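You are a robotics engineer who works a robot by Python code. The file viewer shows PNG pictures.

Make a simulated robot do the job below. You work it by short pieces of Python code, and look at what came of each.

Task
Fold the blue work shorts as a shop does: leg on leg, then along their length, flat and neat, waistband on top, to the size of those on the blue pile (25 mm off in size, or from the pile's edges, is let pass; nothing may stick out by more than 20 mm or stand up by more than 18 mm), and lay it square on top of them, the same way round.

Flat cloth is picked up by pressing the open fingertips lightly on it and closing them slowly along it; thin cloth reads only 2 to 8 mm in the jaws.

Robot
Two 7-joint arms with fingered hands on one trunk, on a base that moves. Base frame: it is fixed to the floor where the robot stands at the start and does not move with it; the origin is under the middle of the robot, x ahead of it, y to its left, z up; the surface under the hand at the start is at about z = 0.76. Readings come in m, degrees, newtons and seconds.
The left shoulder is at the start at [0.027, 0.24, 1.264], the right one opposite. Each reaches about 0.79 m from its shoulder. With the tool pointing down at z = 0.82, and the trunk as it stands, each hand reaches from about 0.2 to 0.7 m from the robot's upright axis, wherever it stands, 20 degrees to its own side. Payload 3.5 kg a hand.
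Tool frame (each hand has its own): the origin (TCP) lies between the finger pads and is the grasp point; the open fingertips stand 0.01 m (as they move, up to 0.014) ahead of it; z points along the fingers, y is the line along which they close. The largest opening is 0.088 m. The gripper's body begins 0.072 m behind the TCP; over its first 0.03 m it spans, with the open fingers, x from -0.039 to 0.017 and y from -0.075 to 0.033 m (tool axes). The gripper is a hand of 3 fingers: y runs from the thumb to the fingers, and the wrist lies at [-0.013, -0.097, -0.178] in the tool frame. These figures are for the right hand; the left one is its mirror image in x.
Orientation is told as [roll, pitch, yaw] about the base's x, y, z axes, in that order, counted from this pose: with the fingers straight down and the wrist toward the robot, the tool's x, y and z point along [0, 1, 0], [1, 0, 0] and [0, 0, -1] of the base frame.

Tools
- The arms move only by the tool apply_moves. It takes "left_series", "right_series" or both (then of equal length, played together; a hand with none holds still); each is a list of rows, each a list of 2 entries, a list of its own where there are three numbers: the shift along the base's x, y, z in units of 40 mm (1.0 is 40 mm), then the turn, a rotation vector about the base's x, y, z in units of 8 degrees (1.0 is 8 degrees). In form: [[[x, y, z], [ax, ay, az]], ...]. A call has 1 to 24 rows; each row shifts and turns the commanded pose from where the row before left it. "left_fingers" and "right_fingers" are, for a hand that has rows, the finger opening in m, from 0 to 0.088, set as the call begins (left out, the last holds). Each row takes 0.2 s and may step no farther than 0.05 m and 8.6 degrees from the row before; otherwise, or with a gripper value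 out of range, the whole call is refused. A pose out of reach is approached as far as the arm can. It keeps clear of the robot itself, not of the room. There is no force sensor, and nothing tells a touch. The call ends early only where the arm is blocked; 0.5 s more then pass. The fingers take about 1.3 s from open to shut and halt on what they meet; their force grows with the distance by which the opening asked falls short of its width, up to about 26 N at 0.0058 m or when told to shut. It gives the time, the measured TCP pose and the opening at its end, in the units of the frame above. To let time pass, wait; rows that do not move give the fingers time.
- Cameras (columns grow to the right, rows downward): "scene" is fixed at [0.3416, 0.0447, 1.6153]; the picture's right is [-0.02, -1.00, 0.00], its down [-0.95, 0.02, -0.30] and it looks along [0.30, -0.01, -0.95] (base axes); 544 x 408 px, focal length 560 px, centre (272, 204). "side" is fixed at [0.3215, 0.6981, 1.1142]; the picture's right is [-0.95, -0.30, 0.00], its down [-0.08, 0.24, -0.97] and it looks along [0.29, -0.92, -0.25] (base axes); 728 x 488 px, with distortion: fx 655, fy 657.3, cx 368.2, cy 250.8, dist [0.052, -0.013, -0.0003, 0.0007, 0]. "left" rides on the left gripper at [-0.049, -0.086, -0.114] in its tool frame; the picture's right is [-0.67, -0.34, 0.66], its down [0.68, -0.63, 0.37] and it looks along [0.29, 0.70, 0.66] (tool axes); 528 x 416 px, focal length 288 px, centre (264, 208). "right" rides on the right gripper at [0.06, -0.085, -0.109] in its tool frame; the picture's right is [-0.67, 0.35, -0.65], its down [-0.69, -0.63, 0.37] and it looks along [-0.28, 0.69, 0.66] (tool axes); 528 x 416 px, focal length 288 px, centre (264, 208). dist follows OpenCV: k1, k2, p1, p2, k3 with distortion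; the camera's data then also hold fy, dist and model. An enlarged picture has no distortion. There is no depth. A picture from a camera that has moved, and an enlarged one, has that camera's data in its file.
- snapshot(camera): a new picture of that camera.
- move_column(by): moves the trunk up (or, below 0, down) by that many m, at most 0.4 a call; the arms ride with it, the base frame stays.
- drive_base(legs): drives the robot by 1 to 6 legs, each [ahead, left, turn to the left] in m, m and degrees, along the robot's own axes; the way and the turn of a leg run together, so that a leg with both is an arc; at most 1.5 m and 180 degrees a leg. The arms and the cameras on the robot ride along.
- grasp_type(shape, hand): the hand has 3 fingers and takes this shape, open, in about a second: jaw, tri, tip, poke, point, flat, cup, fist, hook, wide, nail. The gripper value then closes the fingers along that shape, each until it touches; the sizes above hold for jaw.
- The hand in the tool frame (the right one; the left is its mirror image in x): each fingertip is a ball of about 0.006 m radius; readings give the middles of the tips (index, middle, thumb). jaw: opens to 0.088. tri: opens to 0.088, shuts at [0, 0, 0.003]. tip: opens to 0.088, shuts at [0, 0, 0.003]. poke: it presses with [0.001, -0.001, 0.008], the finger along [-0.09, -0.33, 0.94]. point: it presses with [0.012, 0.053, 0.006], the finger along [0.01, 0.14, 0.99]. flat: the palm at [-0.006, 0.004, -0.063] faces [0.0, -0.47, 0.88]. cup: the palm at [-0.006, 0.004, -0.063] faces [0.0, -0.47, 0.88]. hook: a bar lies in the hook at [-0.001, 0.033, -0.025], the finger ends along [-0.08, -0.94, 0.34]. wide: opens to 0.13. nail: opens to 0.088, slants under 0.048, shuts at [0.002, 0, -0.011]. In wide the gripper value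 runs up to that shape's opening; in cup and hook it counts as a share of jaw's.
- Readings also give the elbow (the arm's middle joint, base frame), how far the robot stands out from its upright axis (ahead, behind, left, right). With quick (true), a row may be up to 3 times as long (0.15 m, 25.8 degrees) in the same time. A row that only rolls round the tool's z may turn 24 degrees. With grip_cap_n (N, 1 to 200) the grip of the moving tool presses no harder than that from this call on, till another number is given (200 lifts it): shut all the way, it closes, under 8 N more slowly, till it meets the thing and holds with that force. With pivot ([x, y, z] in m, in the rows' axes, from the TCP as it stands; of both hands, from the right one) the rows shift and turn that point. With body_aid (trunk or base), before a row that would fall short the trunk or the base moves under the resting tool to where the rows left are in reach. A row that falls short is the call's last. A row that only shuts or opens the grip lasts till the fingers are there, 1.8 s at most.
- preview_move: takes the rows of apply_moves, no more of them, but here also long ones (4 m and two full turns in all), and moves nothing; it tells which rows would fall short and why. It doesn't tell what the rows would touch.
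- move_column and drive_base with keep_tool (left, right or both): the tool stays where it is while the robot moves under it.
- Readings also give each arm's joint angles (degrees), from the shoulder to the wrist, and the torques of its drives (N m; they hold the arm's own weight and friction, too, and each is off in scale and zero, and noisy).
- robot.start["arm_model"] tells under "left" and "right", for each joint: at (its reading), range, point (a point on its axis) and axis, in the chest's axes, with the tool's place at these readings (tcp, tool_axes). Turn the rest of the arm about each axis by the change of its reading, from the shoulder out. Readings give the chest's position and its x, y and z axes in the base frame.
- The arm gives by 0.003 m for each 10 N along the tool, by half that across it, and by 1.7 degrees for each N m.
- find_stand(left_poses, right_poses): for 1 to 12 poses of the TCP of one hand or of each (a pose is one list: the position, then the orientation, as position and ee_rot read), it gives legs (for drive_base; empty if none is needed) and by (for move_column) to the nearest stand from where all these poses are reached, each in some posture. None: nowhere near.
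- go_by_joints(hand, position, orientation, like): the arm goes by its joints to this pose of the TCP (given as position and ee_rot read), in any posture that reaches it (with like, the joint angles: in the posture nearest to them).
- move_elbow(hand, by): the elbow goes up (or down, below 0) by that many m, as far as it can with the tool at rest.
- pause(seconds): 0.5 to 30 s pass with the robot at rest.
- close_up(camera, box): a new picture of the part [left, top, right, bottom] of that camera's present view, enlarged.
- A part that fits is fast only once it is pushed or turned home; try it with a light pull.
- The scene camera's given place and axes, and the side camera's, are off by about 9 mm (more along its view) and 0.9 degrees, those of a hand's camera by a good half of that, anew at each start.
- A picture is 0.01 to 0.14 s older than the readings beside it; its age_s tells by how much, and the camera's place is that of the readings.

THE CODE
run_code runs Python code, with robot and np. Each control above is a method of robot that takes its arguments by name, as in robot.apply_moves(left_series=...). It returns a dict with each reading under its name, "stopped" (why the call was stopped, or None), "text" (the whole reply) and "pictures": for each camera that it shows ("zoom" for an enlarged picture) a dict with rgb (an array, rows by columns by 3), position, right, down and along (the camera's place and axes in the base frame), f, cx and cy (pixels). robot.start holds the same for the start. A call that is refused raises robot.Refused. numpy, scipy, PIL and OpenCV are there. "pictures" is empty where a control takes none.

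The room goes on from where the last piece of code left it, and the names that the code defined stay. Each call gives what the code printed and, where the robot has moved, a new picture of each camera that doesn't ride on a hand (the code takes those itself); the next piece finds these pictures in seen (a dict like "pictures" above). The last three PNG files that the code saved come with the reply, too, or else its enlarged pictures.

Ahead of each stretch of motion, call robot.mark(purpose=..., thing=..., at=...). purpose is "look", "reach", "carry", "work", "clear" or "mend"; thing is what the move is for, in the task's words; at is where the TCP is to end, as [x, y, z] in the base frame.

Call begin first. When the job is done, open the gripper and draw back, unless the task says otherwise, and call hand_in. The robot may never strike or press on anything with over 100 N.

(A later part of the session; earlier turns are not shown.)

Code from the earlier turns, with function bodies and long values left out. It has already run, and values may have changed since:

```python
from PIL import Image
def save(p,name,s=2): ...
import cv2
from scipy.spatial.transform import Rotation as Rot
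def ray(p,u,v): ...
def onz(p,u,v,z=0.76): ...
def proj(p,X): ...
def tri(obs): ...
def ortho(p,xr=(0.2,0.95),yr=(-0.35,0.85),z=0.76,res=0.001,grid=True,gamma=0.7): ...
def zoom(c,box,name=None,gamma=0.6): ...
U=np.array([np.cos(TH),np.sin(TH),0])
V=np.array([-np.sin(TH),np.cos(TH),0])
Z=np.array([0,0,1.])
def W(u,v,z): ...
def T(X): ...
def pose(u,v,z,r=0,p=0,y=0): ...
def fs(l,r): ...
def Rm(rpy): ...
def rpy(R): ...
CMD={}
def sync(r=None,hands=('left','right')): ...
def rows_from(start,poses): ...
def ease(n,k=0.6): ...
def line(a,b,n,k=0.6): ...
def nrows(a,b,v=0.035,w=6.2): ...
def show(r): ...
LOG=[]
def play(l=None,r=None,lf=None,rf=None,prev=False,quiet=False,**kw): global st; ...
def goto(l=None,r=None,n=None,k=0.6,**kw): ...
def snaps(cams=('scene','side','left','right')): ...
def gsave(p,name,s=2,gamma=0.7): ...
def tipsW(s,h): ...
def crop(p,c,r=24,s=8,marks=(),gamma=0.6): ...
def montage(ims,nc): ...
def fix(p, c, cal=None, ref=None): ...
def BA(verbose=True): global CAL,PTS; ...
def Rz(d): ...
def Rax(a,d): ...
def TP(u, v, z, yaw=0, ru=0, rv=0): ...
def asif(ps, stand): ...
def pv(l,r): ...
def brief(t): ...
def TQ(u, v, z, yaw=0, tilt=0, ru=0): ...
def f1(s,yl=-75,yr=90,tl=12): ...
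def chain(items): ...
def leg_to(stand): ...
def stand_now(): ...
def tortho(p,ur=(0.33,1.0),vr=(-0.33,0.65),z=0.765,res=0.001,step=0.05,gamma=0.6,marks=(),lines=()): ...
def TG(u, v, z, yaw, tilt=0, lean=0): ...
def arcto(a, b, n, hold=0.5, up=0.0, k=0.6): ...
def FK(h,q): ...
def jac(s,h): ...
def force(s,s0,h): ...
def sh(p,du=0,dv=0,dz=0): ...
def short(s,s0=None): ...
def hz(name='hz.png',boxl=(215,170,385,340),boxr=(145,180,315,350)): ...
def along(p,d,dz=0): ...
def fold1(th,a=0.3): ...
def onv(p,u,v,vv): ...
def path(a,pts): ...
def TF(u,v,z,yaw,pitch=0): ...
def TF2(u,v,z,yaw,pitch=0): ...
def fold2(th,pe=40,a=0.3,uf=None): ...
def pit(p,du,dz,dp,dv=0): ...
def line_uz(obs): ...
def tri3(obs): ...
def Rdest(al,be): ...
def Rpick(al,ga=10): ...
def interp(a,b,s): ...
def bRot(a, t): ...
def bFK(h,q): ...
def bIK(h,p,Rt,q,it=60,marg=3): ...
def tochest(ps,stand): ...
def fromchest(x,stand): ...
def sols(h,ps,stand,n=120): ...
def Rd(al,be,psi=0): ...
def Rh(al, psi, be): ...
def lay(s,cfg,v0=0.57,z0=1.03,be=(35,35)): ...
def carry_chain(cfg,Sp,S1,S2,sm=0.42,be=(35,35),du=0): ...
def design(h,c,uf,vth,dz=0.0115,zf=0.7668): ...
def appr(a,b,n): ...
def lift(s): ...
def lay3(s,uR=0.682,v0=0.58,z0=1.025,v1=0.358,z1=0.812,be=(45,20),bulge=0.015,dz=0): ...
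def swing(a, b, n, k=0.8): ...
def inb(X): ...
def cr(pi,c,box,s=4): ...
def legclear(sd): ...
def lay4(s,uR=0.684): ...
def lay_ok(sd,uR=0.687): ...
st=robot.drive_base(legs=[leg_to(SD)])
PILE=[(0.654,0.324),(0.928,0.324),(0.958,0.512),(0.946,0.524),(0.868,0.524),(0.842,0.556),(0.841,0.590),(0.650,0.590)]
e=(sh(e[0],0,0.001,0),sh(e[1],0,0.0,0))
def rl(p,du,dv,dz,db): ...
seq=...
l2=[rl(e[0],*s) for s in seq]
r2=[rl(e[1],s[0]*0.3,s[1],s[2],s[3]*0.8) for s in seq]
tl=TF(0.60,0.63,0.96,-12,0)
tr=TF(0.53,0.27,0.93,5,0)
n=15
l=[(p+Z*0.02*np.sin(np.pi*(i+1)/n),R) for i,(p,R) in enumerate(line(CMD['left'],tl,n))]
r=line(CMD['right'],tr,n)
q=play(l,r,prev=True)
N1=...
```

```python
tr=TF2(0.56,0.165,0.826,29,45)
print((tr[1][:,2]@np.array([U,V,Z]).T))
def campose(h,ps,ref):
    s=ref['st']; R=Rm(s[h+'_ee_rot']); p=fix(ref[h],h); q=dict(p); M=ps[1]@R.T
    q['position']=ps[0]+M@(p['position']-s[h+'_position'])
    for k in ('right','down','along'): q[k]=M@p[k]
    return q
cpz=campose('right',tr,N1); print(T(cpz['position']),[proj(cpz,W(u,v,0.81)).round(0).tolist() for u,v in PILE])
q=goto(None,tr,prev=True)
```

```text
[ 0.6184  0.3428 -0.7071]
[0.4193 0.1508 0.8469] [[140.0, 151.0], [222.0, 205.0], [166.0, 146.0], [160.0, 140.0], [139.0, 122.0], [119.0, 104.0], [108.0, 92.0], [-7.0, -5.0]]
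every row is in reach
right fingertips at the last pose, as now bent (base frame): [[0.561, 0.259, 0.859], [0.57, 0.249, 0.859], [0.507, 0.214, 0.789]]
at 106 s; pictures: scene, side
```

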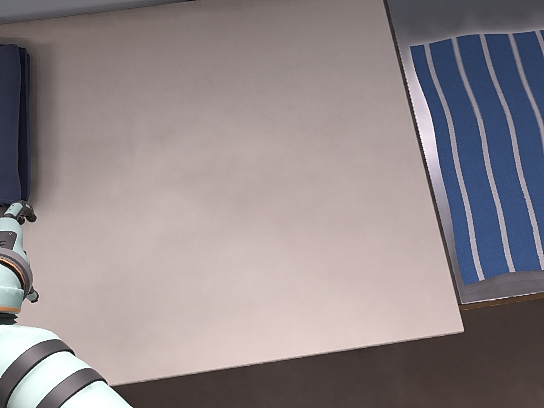

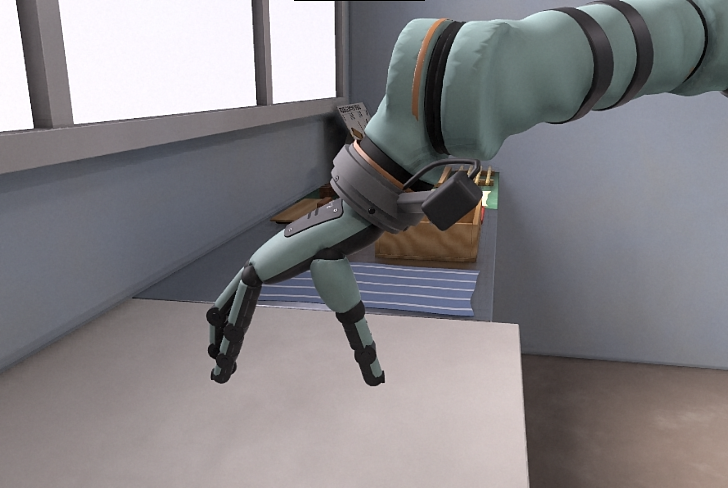

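```python
tr=TF2(0.555,0.175,0.822,36,45)
cpz=campose('right',tr,N1); print(T(cpz['position']),[proj(cpz,W(u,v,0.81)).round(0).tolist() for u,v in PILE])
q=goto(None,tr,prev=True)
def level(p,az0,az1,el0=-9,el1=3,res=0.04,gamma=0.5):
    az=np.radians(np.arange(az0,az1,-res)); el=np.radians(np.arange(el1,el0,-res)); Az,El=np.meshgrid(az,el)
    d=np.cos(Az)[...,None]*U+np.sin(Az)[...,None]*V+np.tan(El)[...,None]*Z
    uv=proj(p,p['position']+d).astype(np.float32)-0.5
    return cv2.remap((255*(p['rgb']/255.)**gamma).astype(np.uint8),uv[...,0],uv[...,1],cv2.INTER_CUBIC)
def profile(name='prof.png',az0=66,az1=14,res=0.035,el0=-17,el1=2,draw=True):
    full=robot.snapshot(camera='right')['pictures']['right']; pf=fix(full,'right'); o=pf['position']; out=None
    for a in np.arange(az0-4,az1,-9.):
        c=proj(pf,o+np.cos(np.radians(a))*U+np.sin(np.radians(a))*V-0.11*Z); c=np.clip(c,[70,55],[458,361])
        zp=fix(zoom('right',(int(c[0]-70),int(c[1]-55),int(c[0]+70),int(c[1]+55))),'right',ref=full); im=level(zp,az0,az1,el0,el1,res)
        if out is None: out=level(pf,az0,az1,el0,el1,res)
        c0=int(max(0,(az0-a-5)/res)); c1=int((az0-a+5)/res); m=cv2.erode((im.sum(2)>0).astype(np.uint8),np.ones((15,15)))>0; m[:,:c0]=False; m[:,c1:]=False; out[m]=im[m]
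    def px(u,v,z):
        d=np.array([u,v,z])-T(o); return (int((az0-np.degrees(np.arctan2(d[1],d[0])))/res),int((el1-np.degrees(np.arctan2(d[2],np.hypot(d[0],d[1]))))/res))
    raw=out.copy()
    if draw:
        for u,v in [(0.65,0.58),(0.69,0.572),(0.835,0.575),(0.655,0.345),(0.79,0.345),(0.925,0.345),(0.955,0.52)]:
            for z in (0.792,0.802,0.812,0.822,0.832):
                x,y=px(u,v,z); cv2.line(out,(x-5,y),(x+5,y),(255,0,0) if z!=0.792 else (0,255,0),1)
            cv2.putText(out,'%.2f,%.2f'%(u,v),(x-30,y-8),0,0.4,(255,0,0),1)
    Image.fromarray(out).save(name); return dict(im=raw,o=T(o),az0=az0,el1=el1,res=res)
if 'every row' in q['text']:
    robot.mark(purpose='look',thing='folded blue work shorts on the blue pile',at=[float(x) for x in tr[0]])
    goto(None,tr)
    PR1=profile(); N2=snaps()
```

```text
[0.4171 0.1438 0.8429] [[170.0, 171.0], [247.0, 226.0], [194.0, 170.0], [189.0, 164.0], [170.0, 148.0], [153.0, 132.0], [143.0, 121.0], [50.0, 41.0]]
every row is in reach
right fingertips at the last pose, as now bent (base frame): [[0.552, 0.272, 0.855], [0.562, 0.263, 0.855], [0.504, 0.22, 0.786]]
t 108.5 stopped None
left pos [0.5162, 0.7007, 0.9599] uvz [0.6    0.6305 0.9599] rot [0.0, 0.1, -4.8] w 0.0832 
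   q [117.6, 103.0, -65.7, 140.6, 120.8, -107.1, 114.2] tau [5.82, 1.1, 4.55, -2.78, -0.27, -0.09, 0.1] elbow [0.372, 1.004, 1.102] 
   tips [[-0.0054, 0.0488, 0.0013], [0.0086, 0.0496, 0.0026], [0.0008, -0.0494, 0.0016]]
right pos [0.5291, 0.2437, 0.8213] uvz [0.5555 0.1755 0.8213] rot [-0.2, -44.8, 43.3] w 0.0832 
   q [49.9, 65.8, -30.1, 99.4, 146.2, -33.9, -60.6] tau [9.18, 8.85, 6.21, 2.25, 0.22, 0.38, 0.01] elbow [0.11, 0.051, 0.878] 
   tips [[0.0053, 0.049, 0.0026], [-0.0098, 0.0501, 0.0028], [0.0, -0.0498, 0.0009]]
base [0.0024, 0.5966, -18.9] chest [0.078, 0.5691, 0.9945] [[0.8859, -0.3061, -0.3485], [0.3266, 0.9452, 0.0001], [0.3293, -0.1139, 0.9373]] out [0.65, 0.26, 0.57, 0.55] [-0.088, 0.367]
at 108 s; pictures: scene, side, prof.png
```

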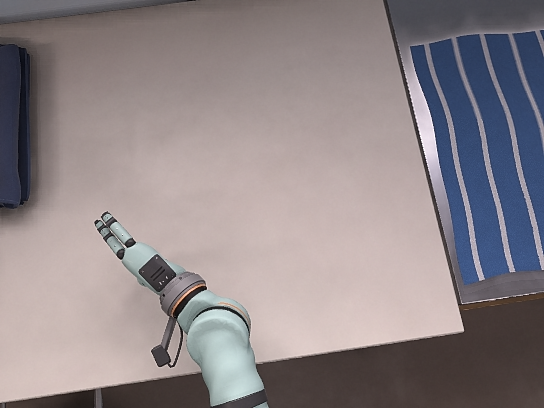

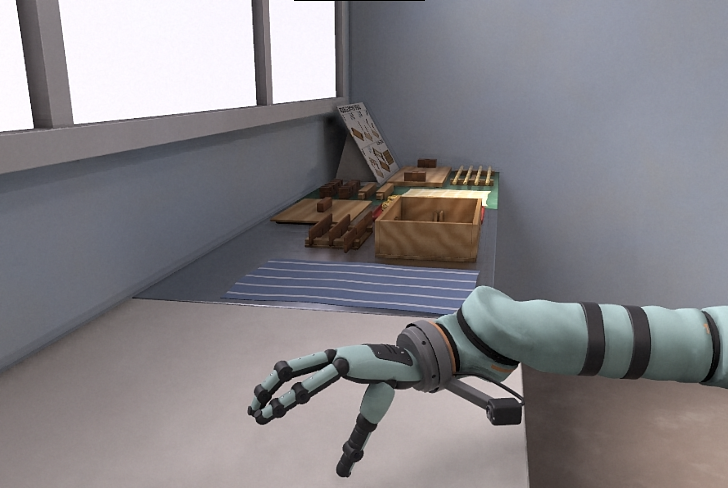

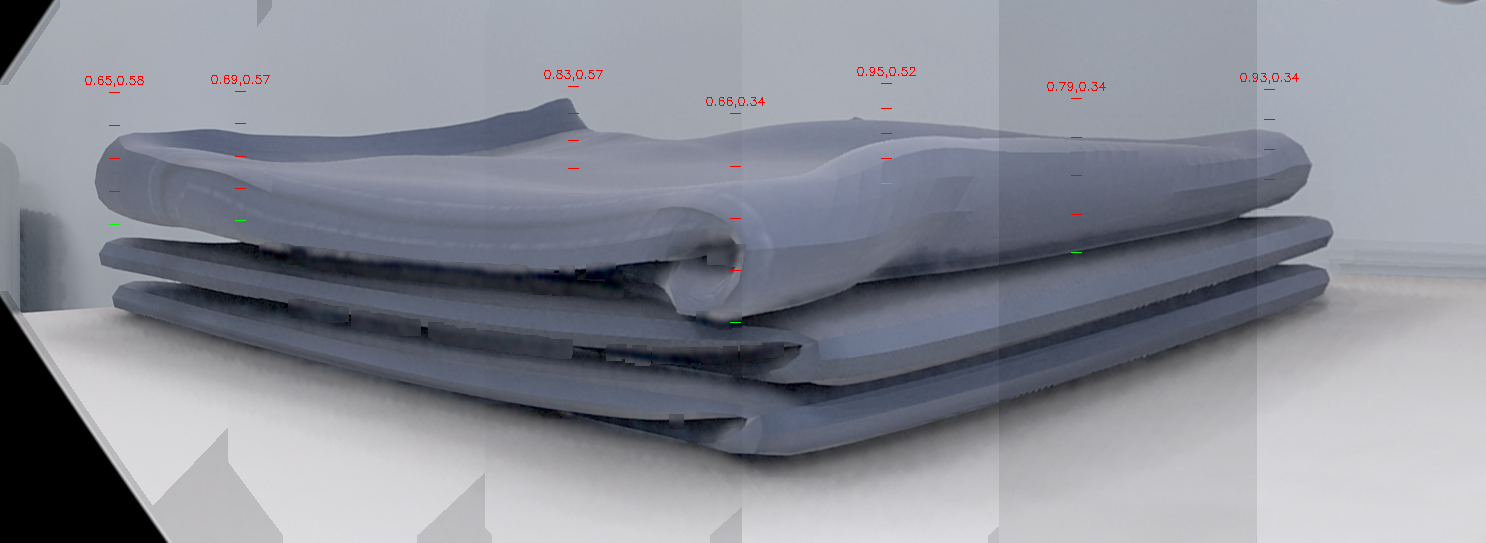

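```python
robot.mark(purpose='reach',thing='waistband of the folded shorts, to pat it flat',at=[float(x) for x in W(0.80,0.565,0.77)])
st=robot.grasp_type(shape='flat',hand='left'); LOG.append(st); show(st)
N3=snaps(); gsave(N3['left'],'l.png')
t=np.array(st['left_fingertips']); palm=np.array([0.006,0.004,-0.063]); nrm=np.array([0,-0.47,0.88]); nrm/=np.linalg.norm(nrm); fd=np.array([0,nrm[2],-nrm[1]])
print('tips rel palm (x, along, normal)',np.c_[(t-palm)[:,0],(t-palm)@fd,(t-palm)@nrm])
R=Rm(st['left_ee_rot']); c=R.T@(N3['left']['position']-st['left_position']); print('cam',c,(c-palm)@fd,(c-palm)@nrm)
```

```text
t 109.4 stopped None
left pos [0.5162, 0.7007, 0.96] uvz [0.6    0.6305 0.96  ] rot [0.0, 0.1, -4.8] w 0.0 
   q [117.6, 103.0, -65.7, 140.6, 120.8, -107.1, 114.2] tau [5.53, 1.27, 4.4, -2.78, -0.37, -0.09, 0.11] elbow [0.372, 1.004, 1.102] 
   tips [[-0.0085, 0.0779, -0.0173], [0.0095, 0.0852, -0.0121], [-0.0416, 0.043, -0.0367]]
right pos [0.529, 0.2438, 0.8215] uvz [0.5554 0.1756 0.8215] rot [-0.2, -44.8, 43.3] w 0.0832 
   q [49.9, 65.9, -30.1, 99.5, 146.2, -33.9, -60.6] tau [8.8, 9.14, 6.32, 2.29, 0.3, 0.38, 0.04] elbow [0.11, 0.051, 0.879] 
   tips [[0.0053, 0.049, 0.0026], [-0.0098, 0.0501, 0.0028], [0.0, -0.0498, 0.0009]]
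base [0.0024, 0.5966, -18.9] chest [0.0781, 0.5691, 0.9945] [[0.8859, -0.3061, -0.3484], [0.3266, 0.9452, 0.0], [0.3293, -0.1138, 0.9373]] out [0.65, 0.26, 0.57, 0.55] [-0.088, 0.367]
tips rel palm (x, along, normal) [[-0.0145  0.0867  0.0055]
 [ 0.0035  0.0956  0.0066]
 [-0.0476  0.0468  0.0048]]
cam [-0.0609 -0.0848 -0.115 ] -0.10280523274124896 -0.0039903145679404785
at 109 s; pictures: scene, side, l.png
```

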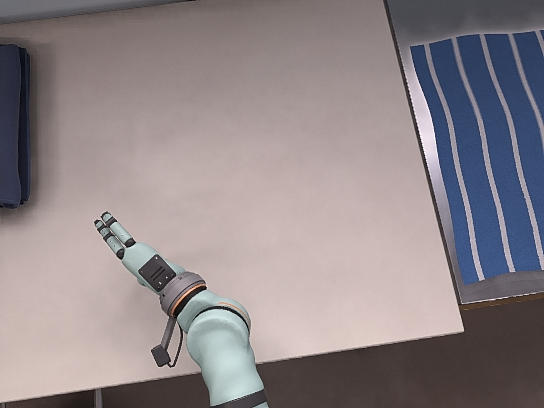

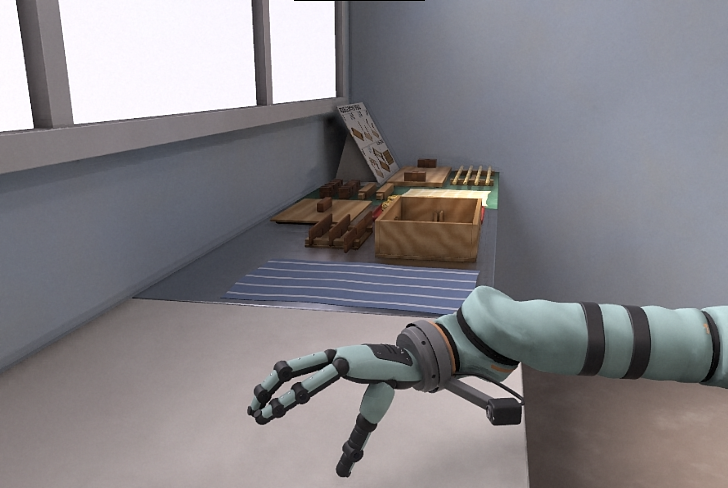

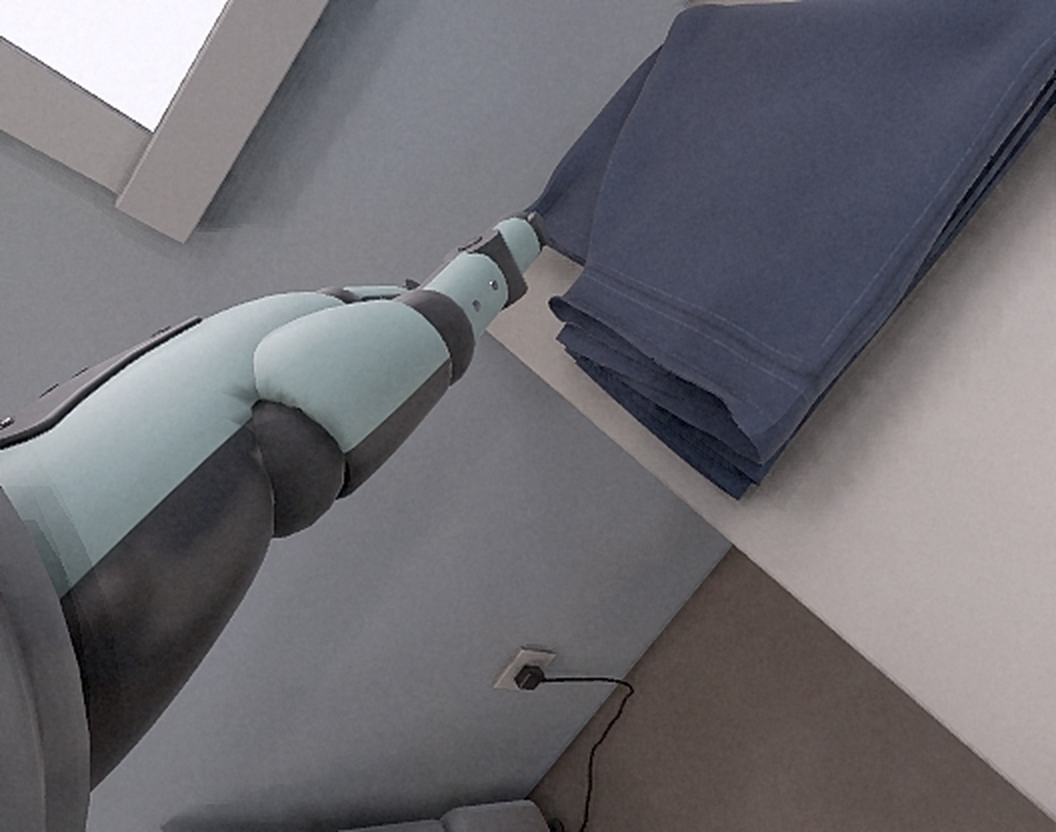

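```python
REF=np.array([0.0005,0.0815,-0.0147])
def FP(u,v,z,yaw,nose,roll=0):
    R=TF2(0,0,0,yaw,28-nose)[1]; R=Rax(Rz(yaw)@U,roll)@R; return (W(u,v,z)-R@REF,R)
a=FP(0.838,0.563,0.845,-8,9); b=FP(0.838,0.573,0.8065,-8,9)
l=arcto(CMD['left'],a,9,hold=0.4,k=0.5)+line(a,b,4,0.6)
q=play(l,None,prev=True)
if 'every row' in q['text']:
    robot.mark(purpose='work',thing='waistband of the folded shorts: pat flat',at=[float(x) for x in b[0]])
    play(l[:9],None,quiet=True); s_a=st; short(st); print(st['left_elbow'])
    PR2=profile()
```

```text
every row is in reach
left fingertips at the last pose, as now bent (base frame): [[0.756, 0.665, 0.807], [0.764, 0.683, 0.805], [0.715, 0.634, 0.815]]
left [0.766  0.5732 0.8039] cmd [0.7664 0.5726 0.8046] w 0.0 tips [[0.8329, 0.5544, 0.8466], [0.8452, 0.5705, 0.8475], [0.7928, 0.535, 0.857]] F None
right [0.5556 0.1755 0.8214] cmd [0.555 0.175 0.822] w 0.0832 tips [[0.5821, 0.2013, 0.854], [0.5917, 0.1897, 0.8547], [0.5275, 0.155, 0.7857]] F None
[0.455, 0.947, 1.015]
at 112 s; pictures: scene, side, prof.png
```

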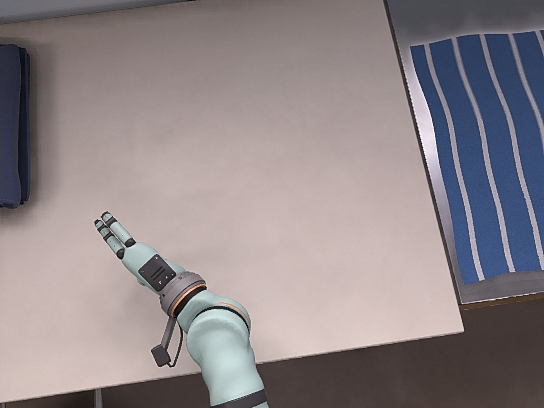

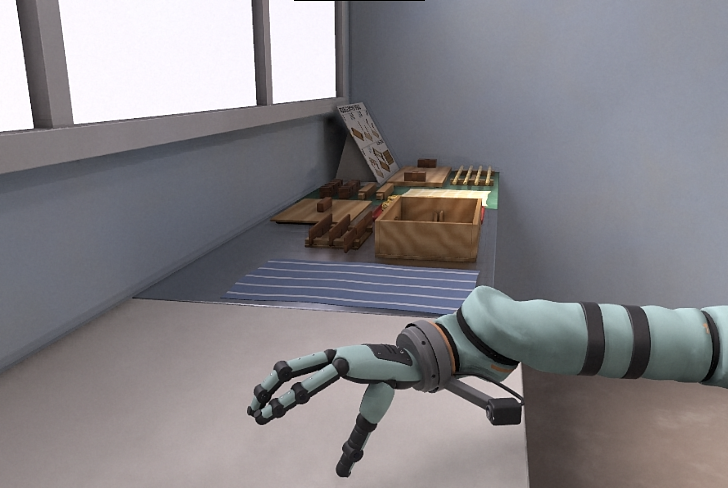

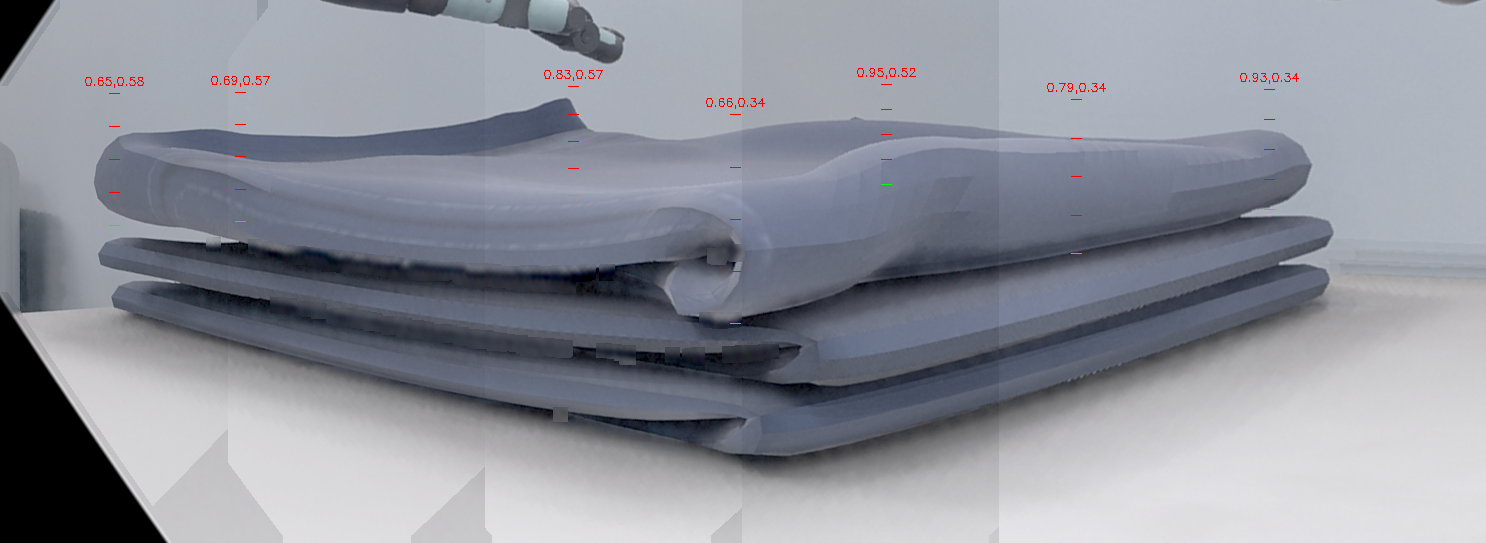

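```python
b=FP(0.825,0.570,0.8025,-8,9)
a=CMD['left']; l=[]
for s in ease(5,0.7):
    d=T(b[0]-a[0]); l.append((a[0]+W(d[0]*min(1,s*2.5),d[1]*s,d[2]*s),b[1]))
l+=[b]*3
play(l,None,quiet=True); short(st,s_a); PR3=profile()
```

```text
left [0.7533 0.5804 0.762 ] cmd [0.7534 0.5796 0.7621] w 0.0804 tips [[0.8206, 0.5612, 0.8114], [0.8323, 0.5775, 0.8059], [0.7798, 0.5421, 0.8152]] F [ 1.8 -1.2 -1. ]
right [0.5555 0.1755 0.8214] cmd [0.555 0.175 0.822] w 0.0832 tips [[0.5819, 0.2013, 0.8541], [0.5915, 0.1896, 0.8547], [0.5274, 0.155, 0.7857]] F [ 1.8  0.9 -1.1]
at 114 s; pictures: scene, side, prof.png
```

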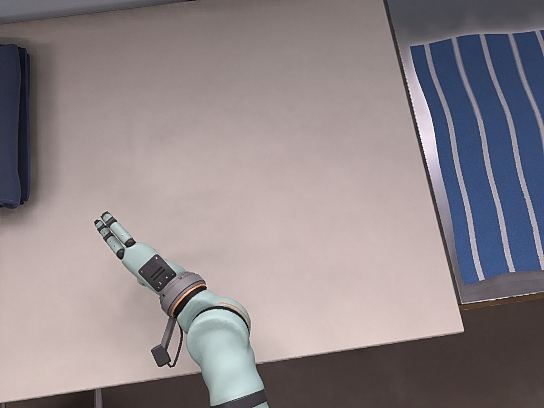

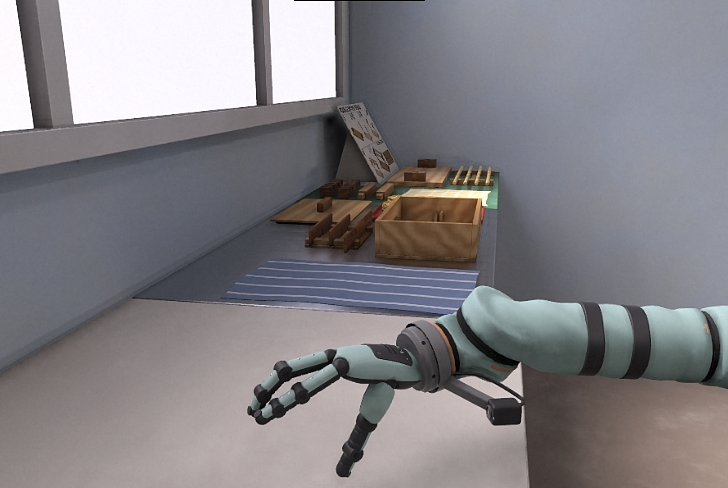

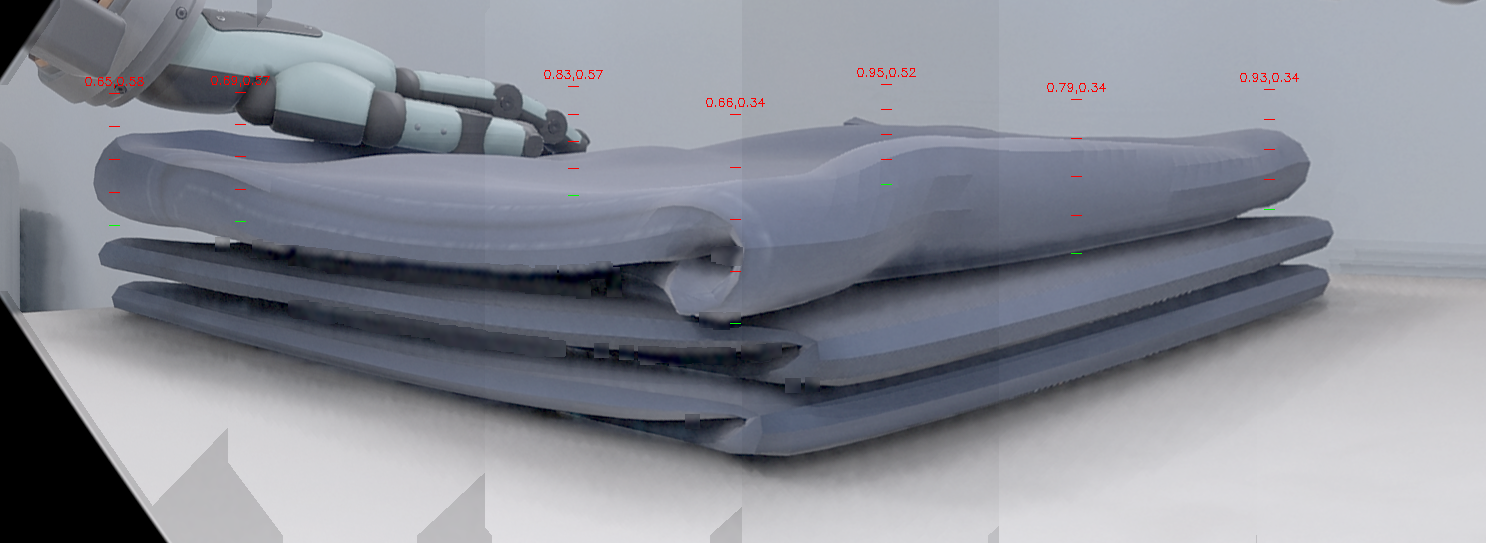

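```python
b2=FP(0.825,0.571,0.796,-8,6)
play(line(CMD['left'],b2,2,0)+[b2]*4,None,quiet=True); short(st,s_a); PR4=profile('prof1.png')
Fz=force(st,s_a,'left')[2]
```

```text
left [0.7549 0.5809 0.7534] cmd [0.7556 0.5803 0.7518] w 0.0 tips [[0.8198, 0.5617, 0.8041], [0.8328, 0.5795, 0.8025], [0.7791, 0.5438, 0.8088]] F [ 1.8 -1.6  3.9]
right [0.555  0.1753 0.8215] cmd [0.555 0.175 0.822] w 0.0832 tips [[0.5815, 0.2012, 0.8542], [0.5911, 0.1895, 0.8548], [0.527, 0.1549, 0.7858]] F [-0.4  0.2 -0.2]
at 115 s; pictures: scene, side, prof1.png
```

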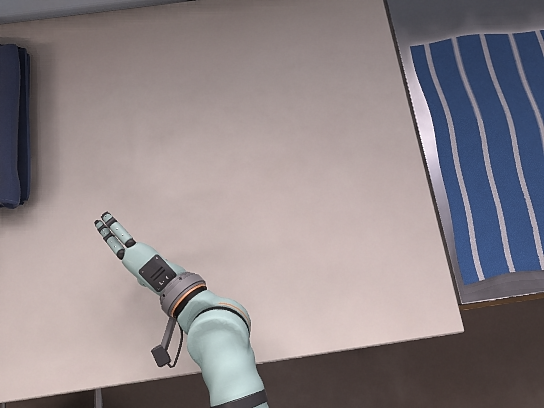

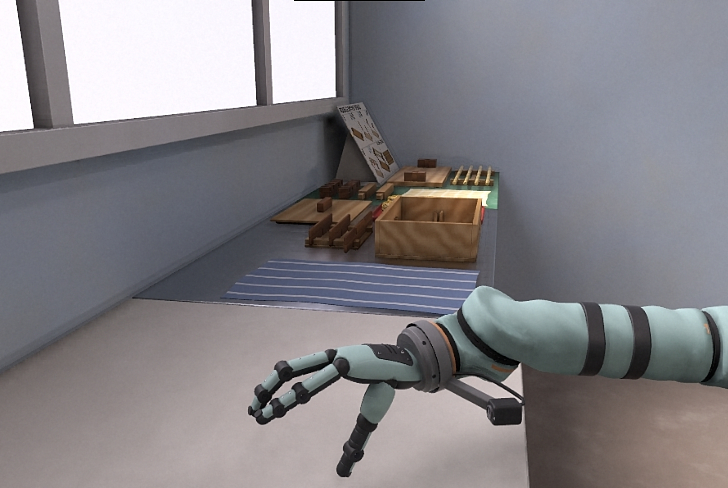

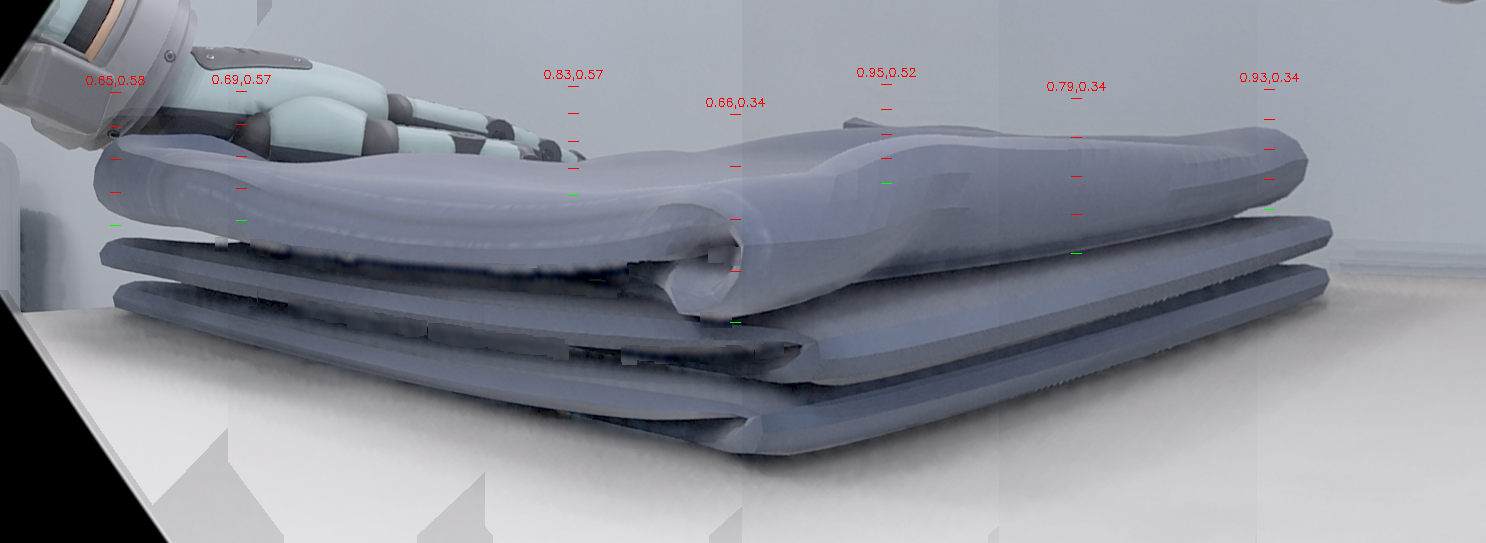

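```python
a=CMD['left']; hv=FP(0.83,0.358,0.868,0,3)
l=[]
rv=Rot.from_matrix(hv[1]@a[1].T).as_rotvec(); d=T(hv[0]-a[0])
for s in ease(11,0.8):
    sh_=s**1.8 if s<1 else 1; sz=1-(1-s)**3
    l.append((a[0]+W(d[0]*sh_,d[1]*sh_,d[2]*sz),Rot.from_rotvec(rv*sh_).as_matrix()@a[1]))
pb=FP(0.83,0.358,0.799,0,2)
q=play(l+[pb],None,prev=True)
if 'every row' in q['text']:
    robot.mark(purpose='work',thing='fold of the folded shorts: pat flat',at=[float(x) for x in pb[0]])
    play(l,None,quiet=True); short(st); s_a=st; print(st['left_elbow'],st['left_joint angles']); PR5=profile()
```

```text
every row is in reach
left fingertips at the last pose, as now bent (base frame): [[0.777, 0.449, 0.804], [0.784, 0.469, 0.803], [0.742, 0.421, 0.807]]
left [0.7624 0.3589 0.8194] cmd [0.7623 0.3575 0.8202] w 0.0804 tips [[0.8268, 0.3491, 0.8706], [0.8354, 0.3675, 0.8691], [0.789, 0.3251, 0.8745]] F None
right [0.5552 0.1748 0.8219] cmd [0.555 0.175 0.822] w 0.0832 tips [[0.5817, 0.2006, 0.8546], [0.5913, 0.189, 0.8552], [0.5271, 0.1543, 0.7862]] F None
[0.5091, 0.729, 0.977] [101.0, 38.0, -77.5, 86.1, 62.5, -112.9, 135.5]
at 119 s; pictures: scene, side, prof.png
```

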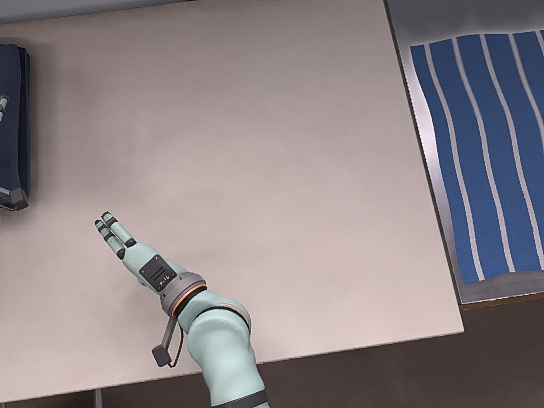

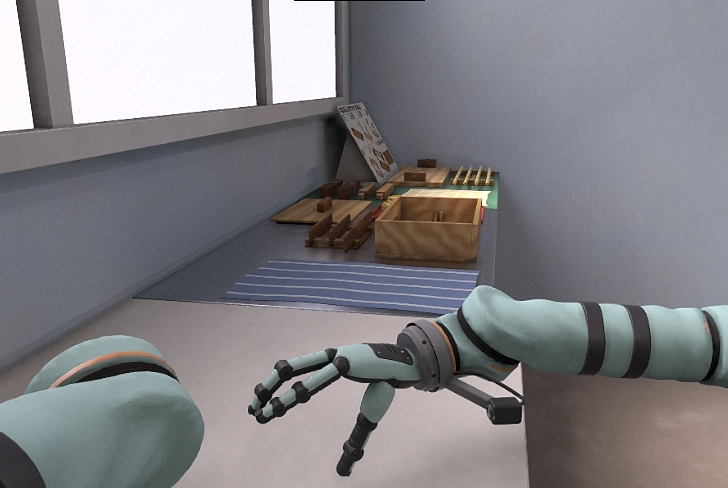

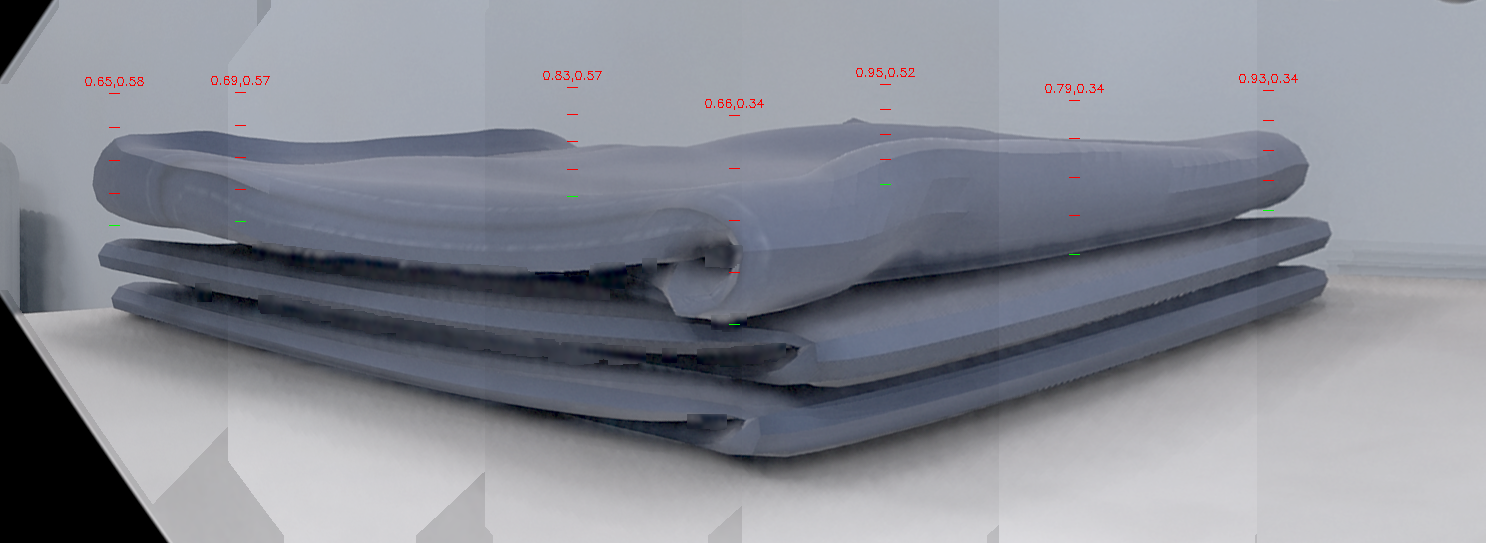

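```python
pb=FP(0.83,0.358,0.803,0,2)
play(line(CMD['left'],pb,6,0.9)+[pb]*2,None,quiet=True); short(st,s_a); PR6=profile()
```

```text
left [0.7636 0.358  0.7549] cmd [0.7632 0.3575 0.7541] w 0.0 tips [[0.8276, 0.3486, 0.8105], [0.8362, 0.367, 0.8109], [0.7882, 0.3245, 0.8114]] F [ 1.5 -1.2  2.9]
right [0.555  0.1748 0.8218] cmd [0.555 0.175 0.822] w 0.0832 tips [[0.5815, 0.2007, 0.8545], [0.5911, 0.189, 0.8551], [0.5269, 0.1544, 0.7861]] F [ 1.1  0.6 -0.7]
at 121 s; pictures: scene, side, prof.png
```

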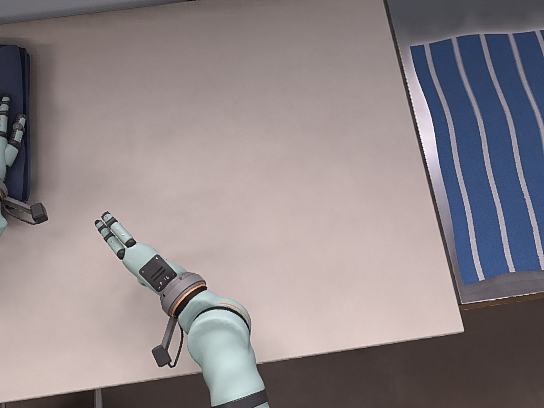

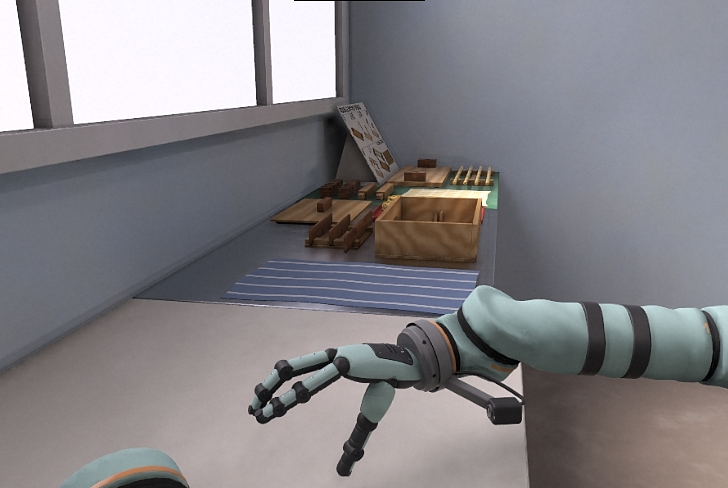

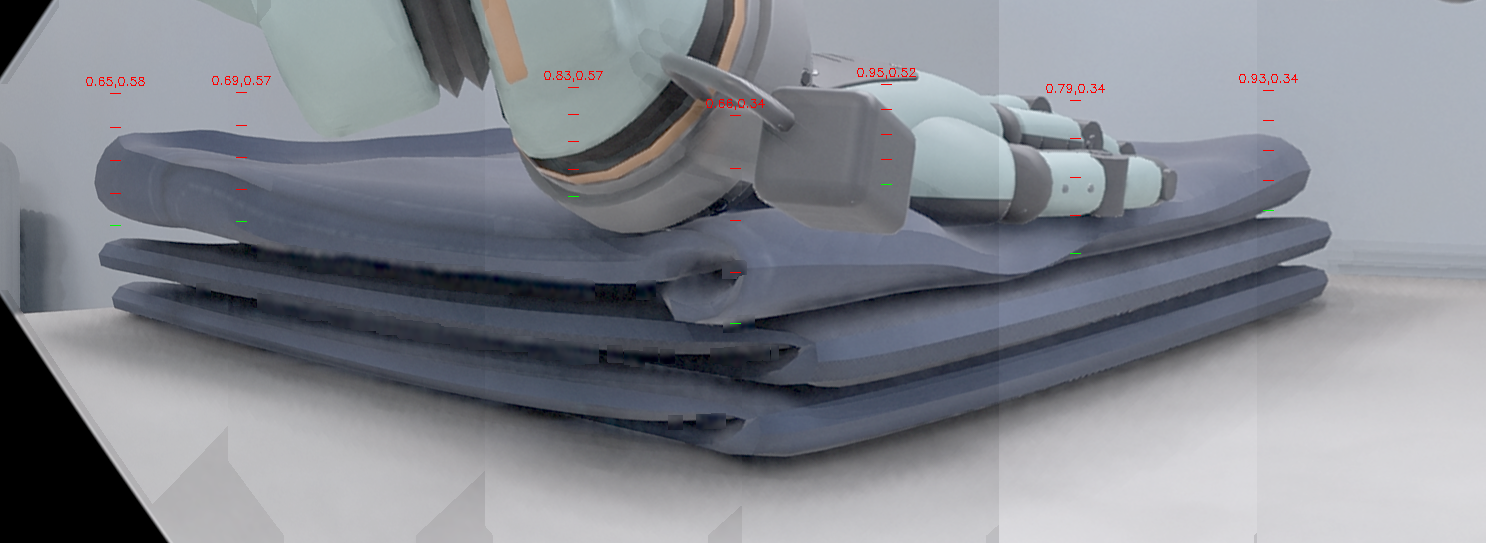

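```python
p2=sh(CMD['left'],0,0,-0.0015)
play([p2]*4+line(p2,sh(p2,0,0,0.062),5,0.8),None,quiet=True); short(st,s_a); PR7=profile(); N4=snaps()
```

```text
left [0.7642 0.3585 0.8144] cmd [0.7632 0.3575 0.8146] w 0.0 tips [[0.8268, 0.3498, 0.8627], [0.8371, 0.3671, 0.8679], [0.7907, 0.3248, 0.8704]] F [-0.1 -0.   0. ]
right [0.5552 0.1747 0.8219] cmd [0.555 0.175 0.822] w 0.0832 tips [[0.5816, 0.2005, 0.8546], [0.5913, 0.1889, 0.8552], [0.5271, 0.1542, 0.7862]] F [ 0.6  0.3 -0.6]
at 123 s; pictures: scene, side, prof.png
```

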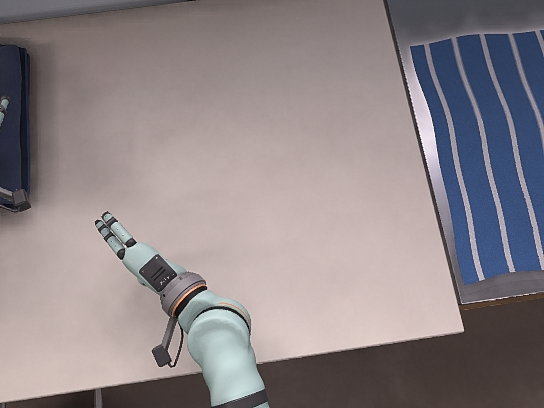

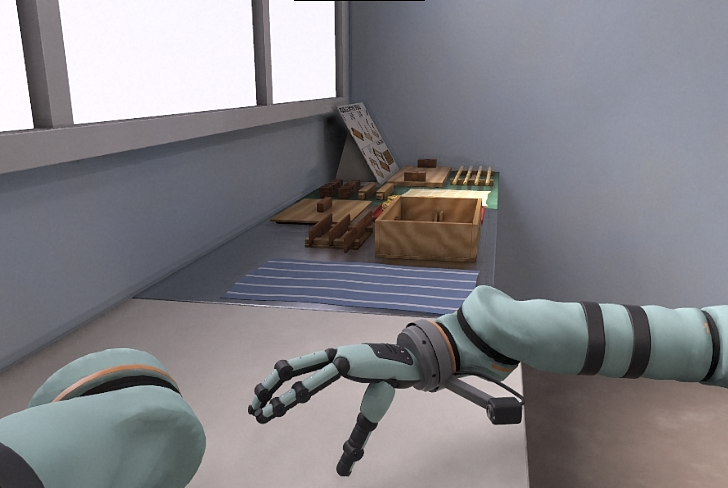

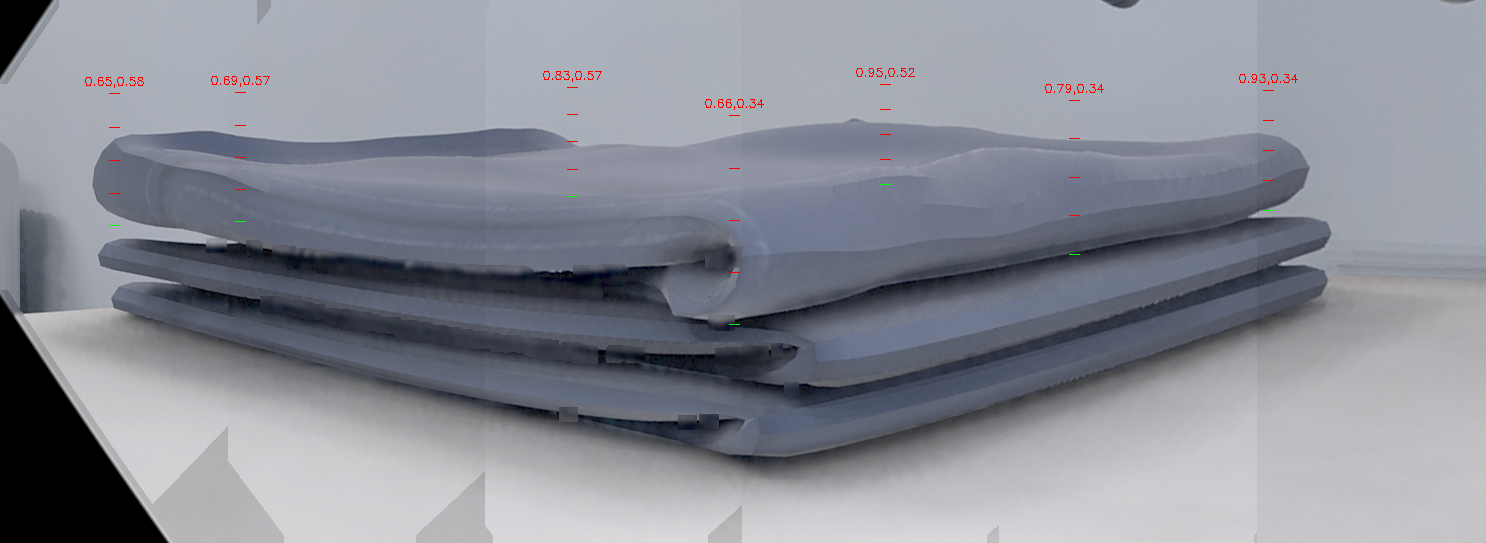

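```python
def hop(a,b,n,up):
    # lift, move over, come straight down
    rv=Rot.from_matrix(b[1]@a[1].T).as_rotvec(); d=b[0]-a[0]; out=[]
    for s in ease(n,0.7):
        x=np.clip((s-0.12)/0.68,0,1) if up>0 else np.clip(s/0.6,0,1); x=3*x*x-2*x**3
        out.append((a[0]+d*np.array([x,x,s])+Z*up*np.sin(np.pi*s)**0.8 if s<1 else b[0],Rot.from_rotvec(rv*x).as_matrix()@a[1]))
    return out
p1=FP(0.838,0.376,0.8035,0,2.5)
l=hop(CMD['left'],p1,6,0)+[p1]*5
p2=FP(0.95,0.512,0.800,6,5)
l2=hop(p1,p2,12,0.05)+[p2]*3
q=play(l+l2[:12],None,prev=True)
if 'every row' in q['text']:
    robot.mark(purpose='work',thing='fold of the folded shorts: pat flat',at=[float(x) for x in p1[0]])
    play(l,None,quiet=True); short(st,s_a); PR8=profile('prof1.png')
    print([T(p[0]+p[1]@REF).round(3).tolist() for p in l2])
```

```text
every row is in reach
left fingertips at the last pose, as now bent (base frame): [[0.876, 0.618, 0.799], [0.883, 0.638, 0.804], [0.847, 0.585, 0.809]]
left [0.7717 0.3769 0.756 ] cmd [0.7708 0.3755 0.7551] w 0.0804 tips [[0.836, 0.3674, 0.8137], [0.8449, 0.3859, 0.8092], [0.7982, 0.3445, 0.8127]] F [ 2.  -0.3  2.1]
right [0.555 0.175 0.822] cmd [0.555 0.175 0.822] w 0.0832 tips [[0.5815, 0.2009, 0.8547], [0.5911, 0.1892, 0.8553], [0.527, 0.1546, 0.7863]] F [-0.2  0.   0.1]
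[[0.838, 0.376, 0.813], [0.838, 0.376, 0.823], [0.841, 0.379, 0.834], [0.854, 0.395, 0.844], [0.877, 0.423, 0.85], [0.904, 0.456, 0.851], [0.929, 0.486, 0.848], [0.946, 0.507, 0.841], [0.95, 0.512, 0.831], [0.95, 0.512, 0.82], [0.95, 0.512, 0.809], [0.95, 0.512, 0.8], [0.95, 0.512, 0.8], [0.95, 0.512, 0.8], [0.95, 0.512, 0.8]]
at 126 s; pictures: scene, side, prof1.png
```

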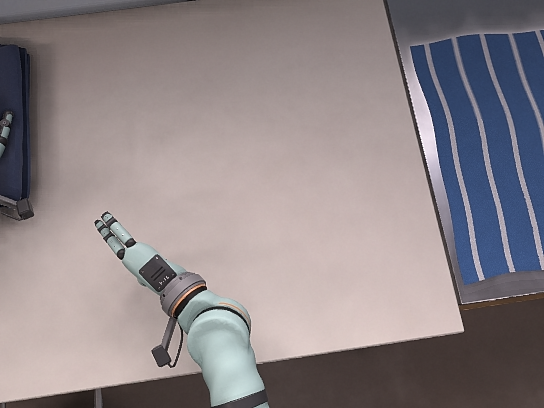

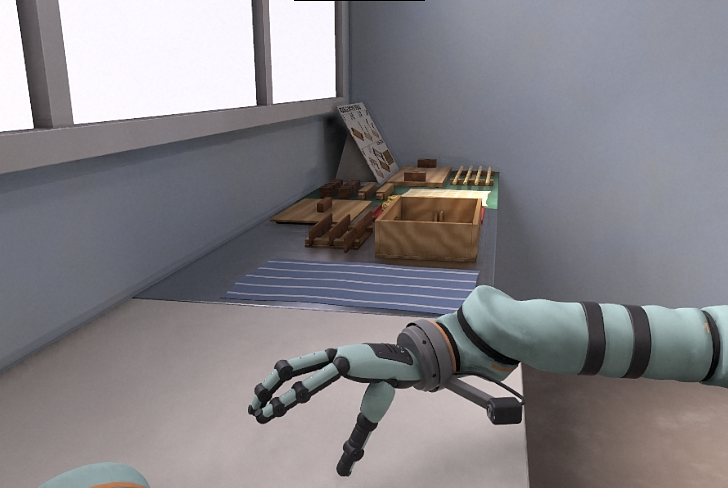

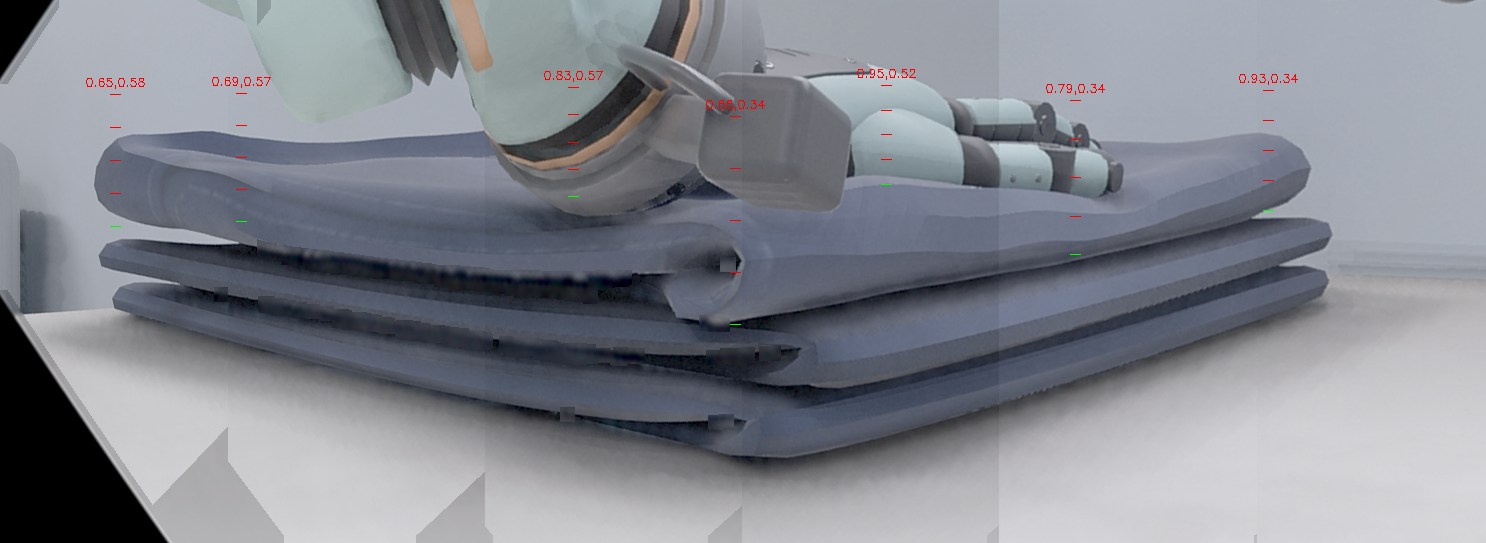

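```python
robot.mark(purpose='work',thing='far edge of the folded shorts: pat flat',at=[float(x) for x in p2[0]])
play(l2+[p2]*2,None,quiet=True); short(st); print(force(st,s_a,'left')); PR9=profile()
```

```text
left [0.8819 0.5056 0.754 ] cmd [0.8812 0.5043 0.7546] w 0.0804 tips [[0.9484, 0.5022, 0.8043], [0.9561, 0.5218, 0.804], [0.9127, 0.4743, 0.8084]] F None
right [0.5552 0.1752 0.8221] cmd [0.555 0.175 0.822] w 0.0832 tips [[0.5817, 0.201, 0.8548], [0.5913, 0.1894, 0.8554], [0.5272, 0.1547, 0.7864]] F None
[-0.5 -0.5  1.5]
at 130 s; pictures: scene, side, prof.png
```

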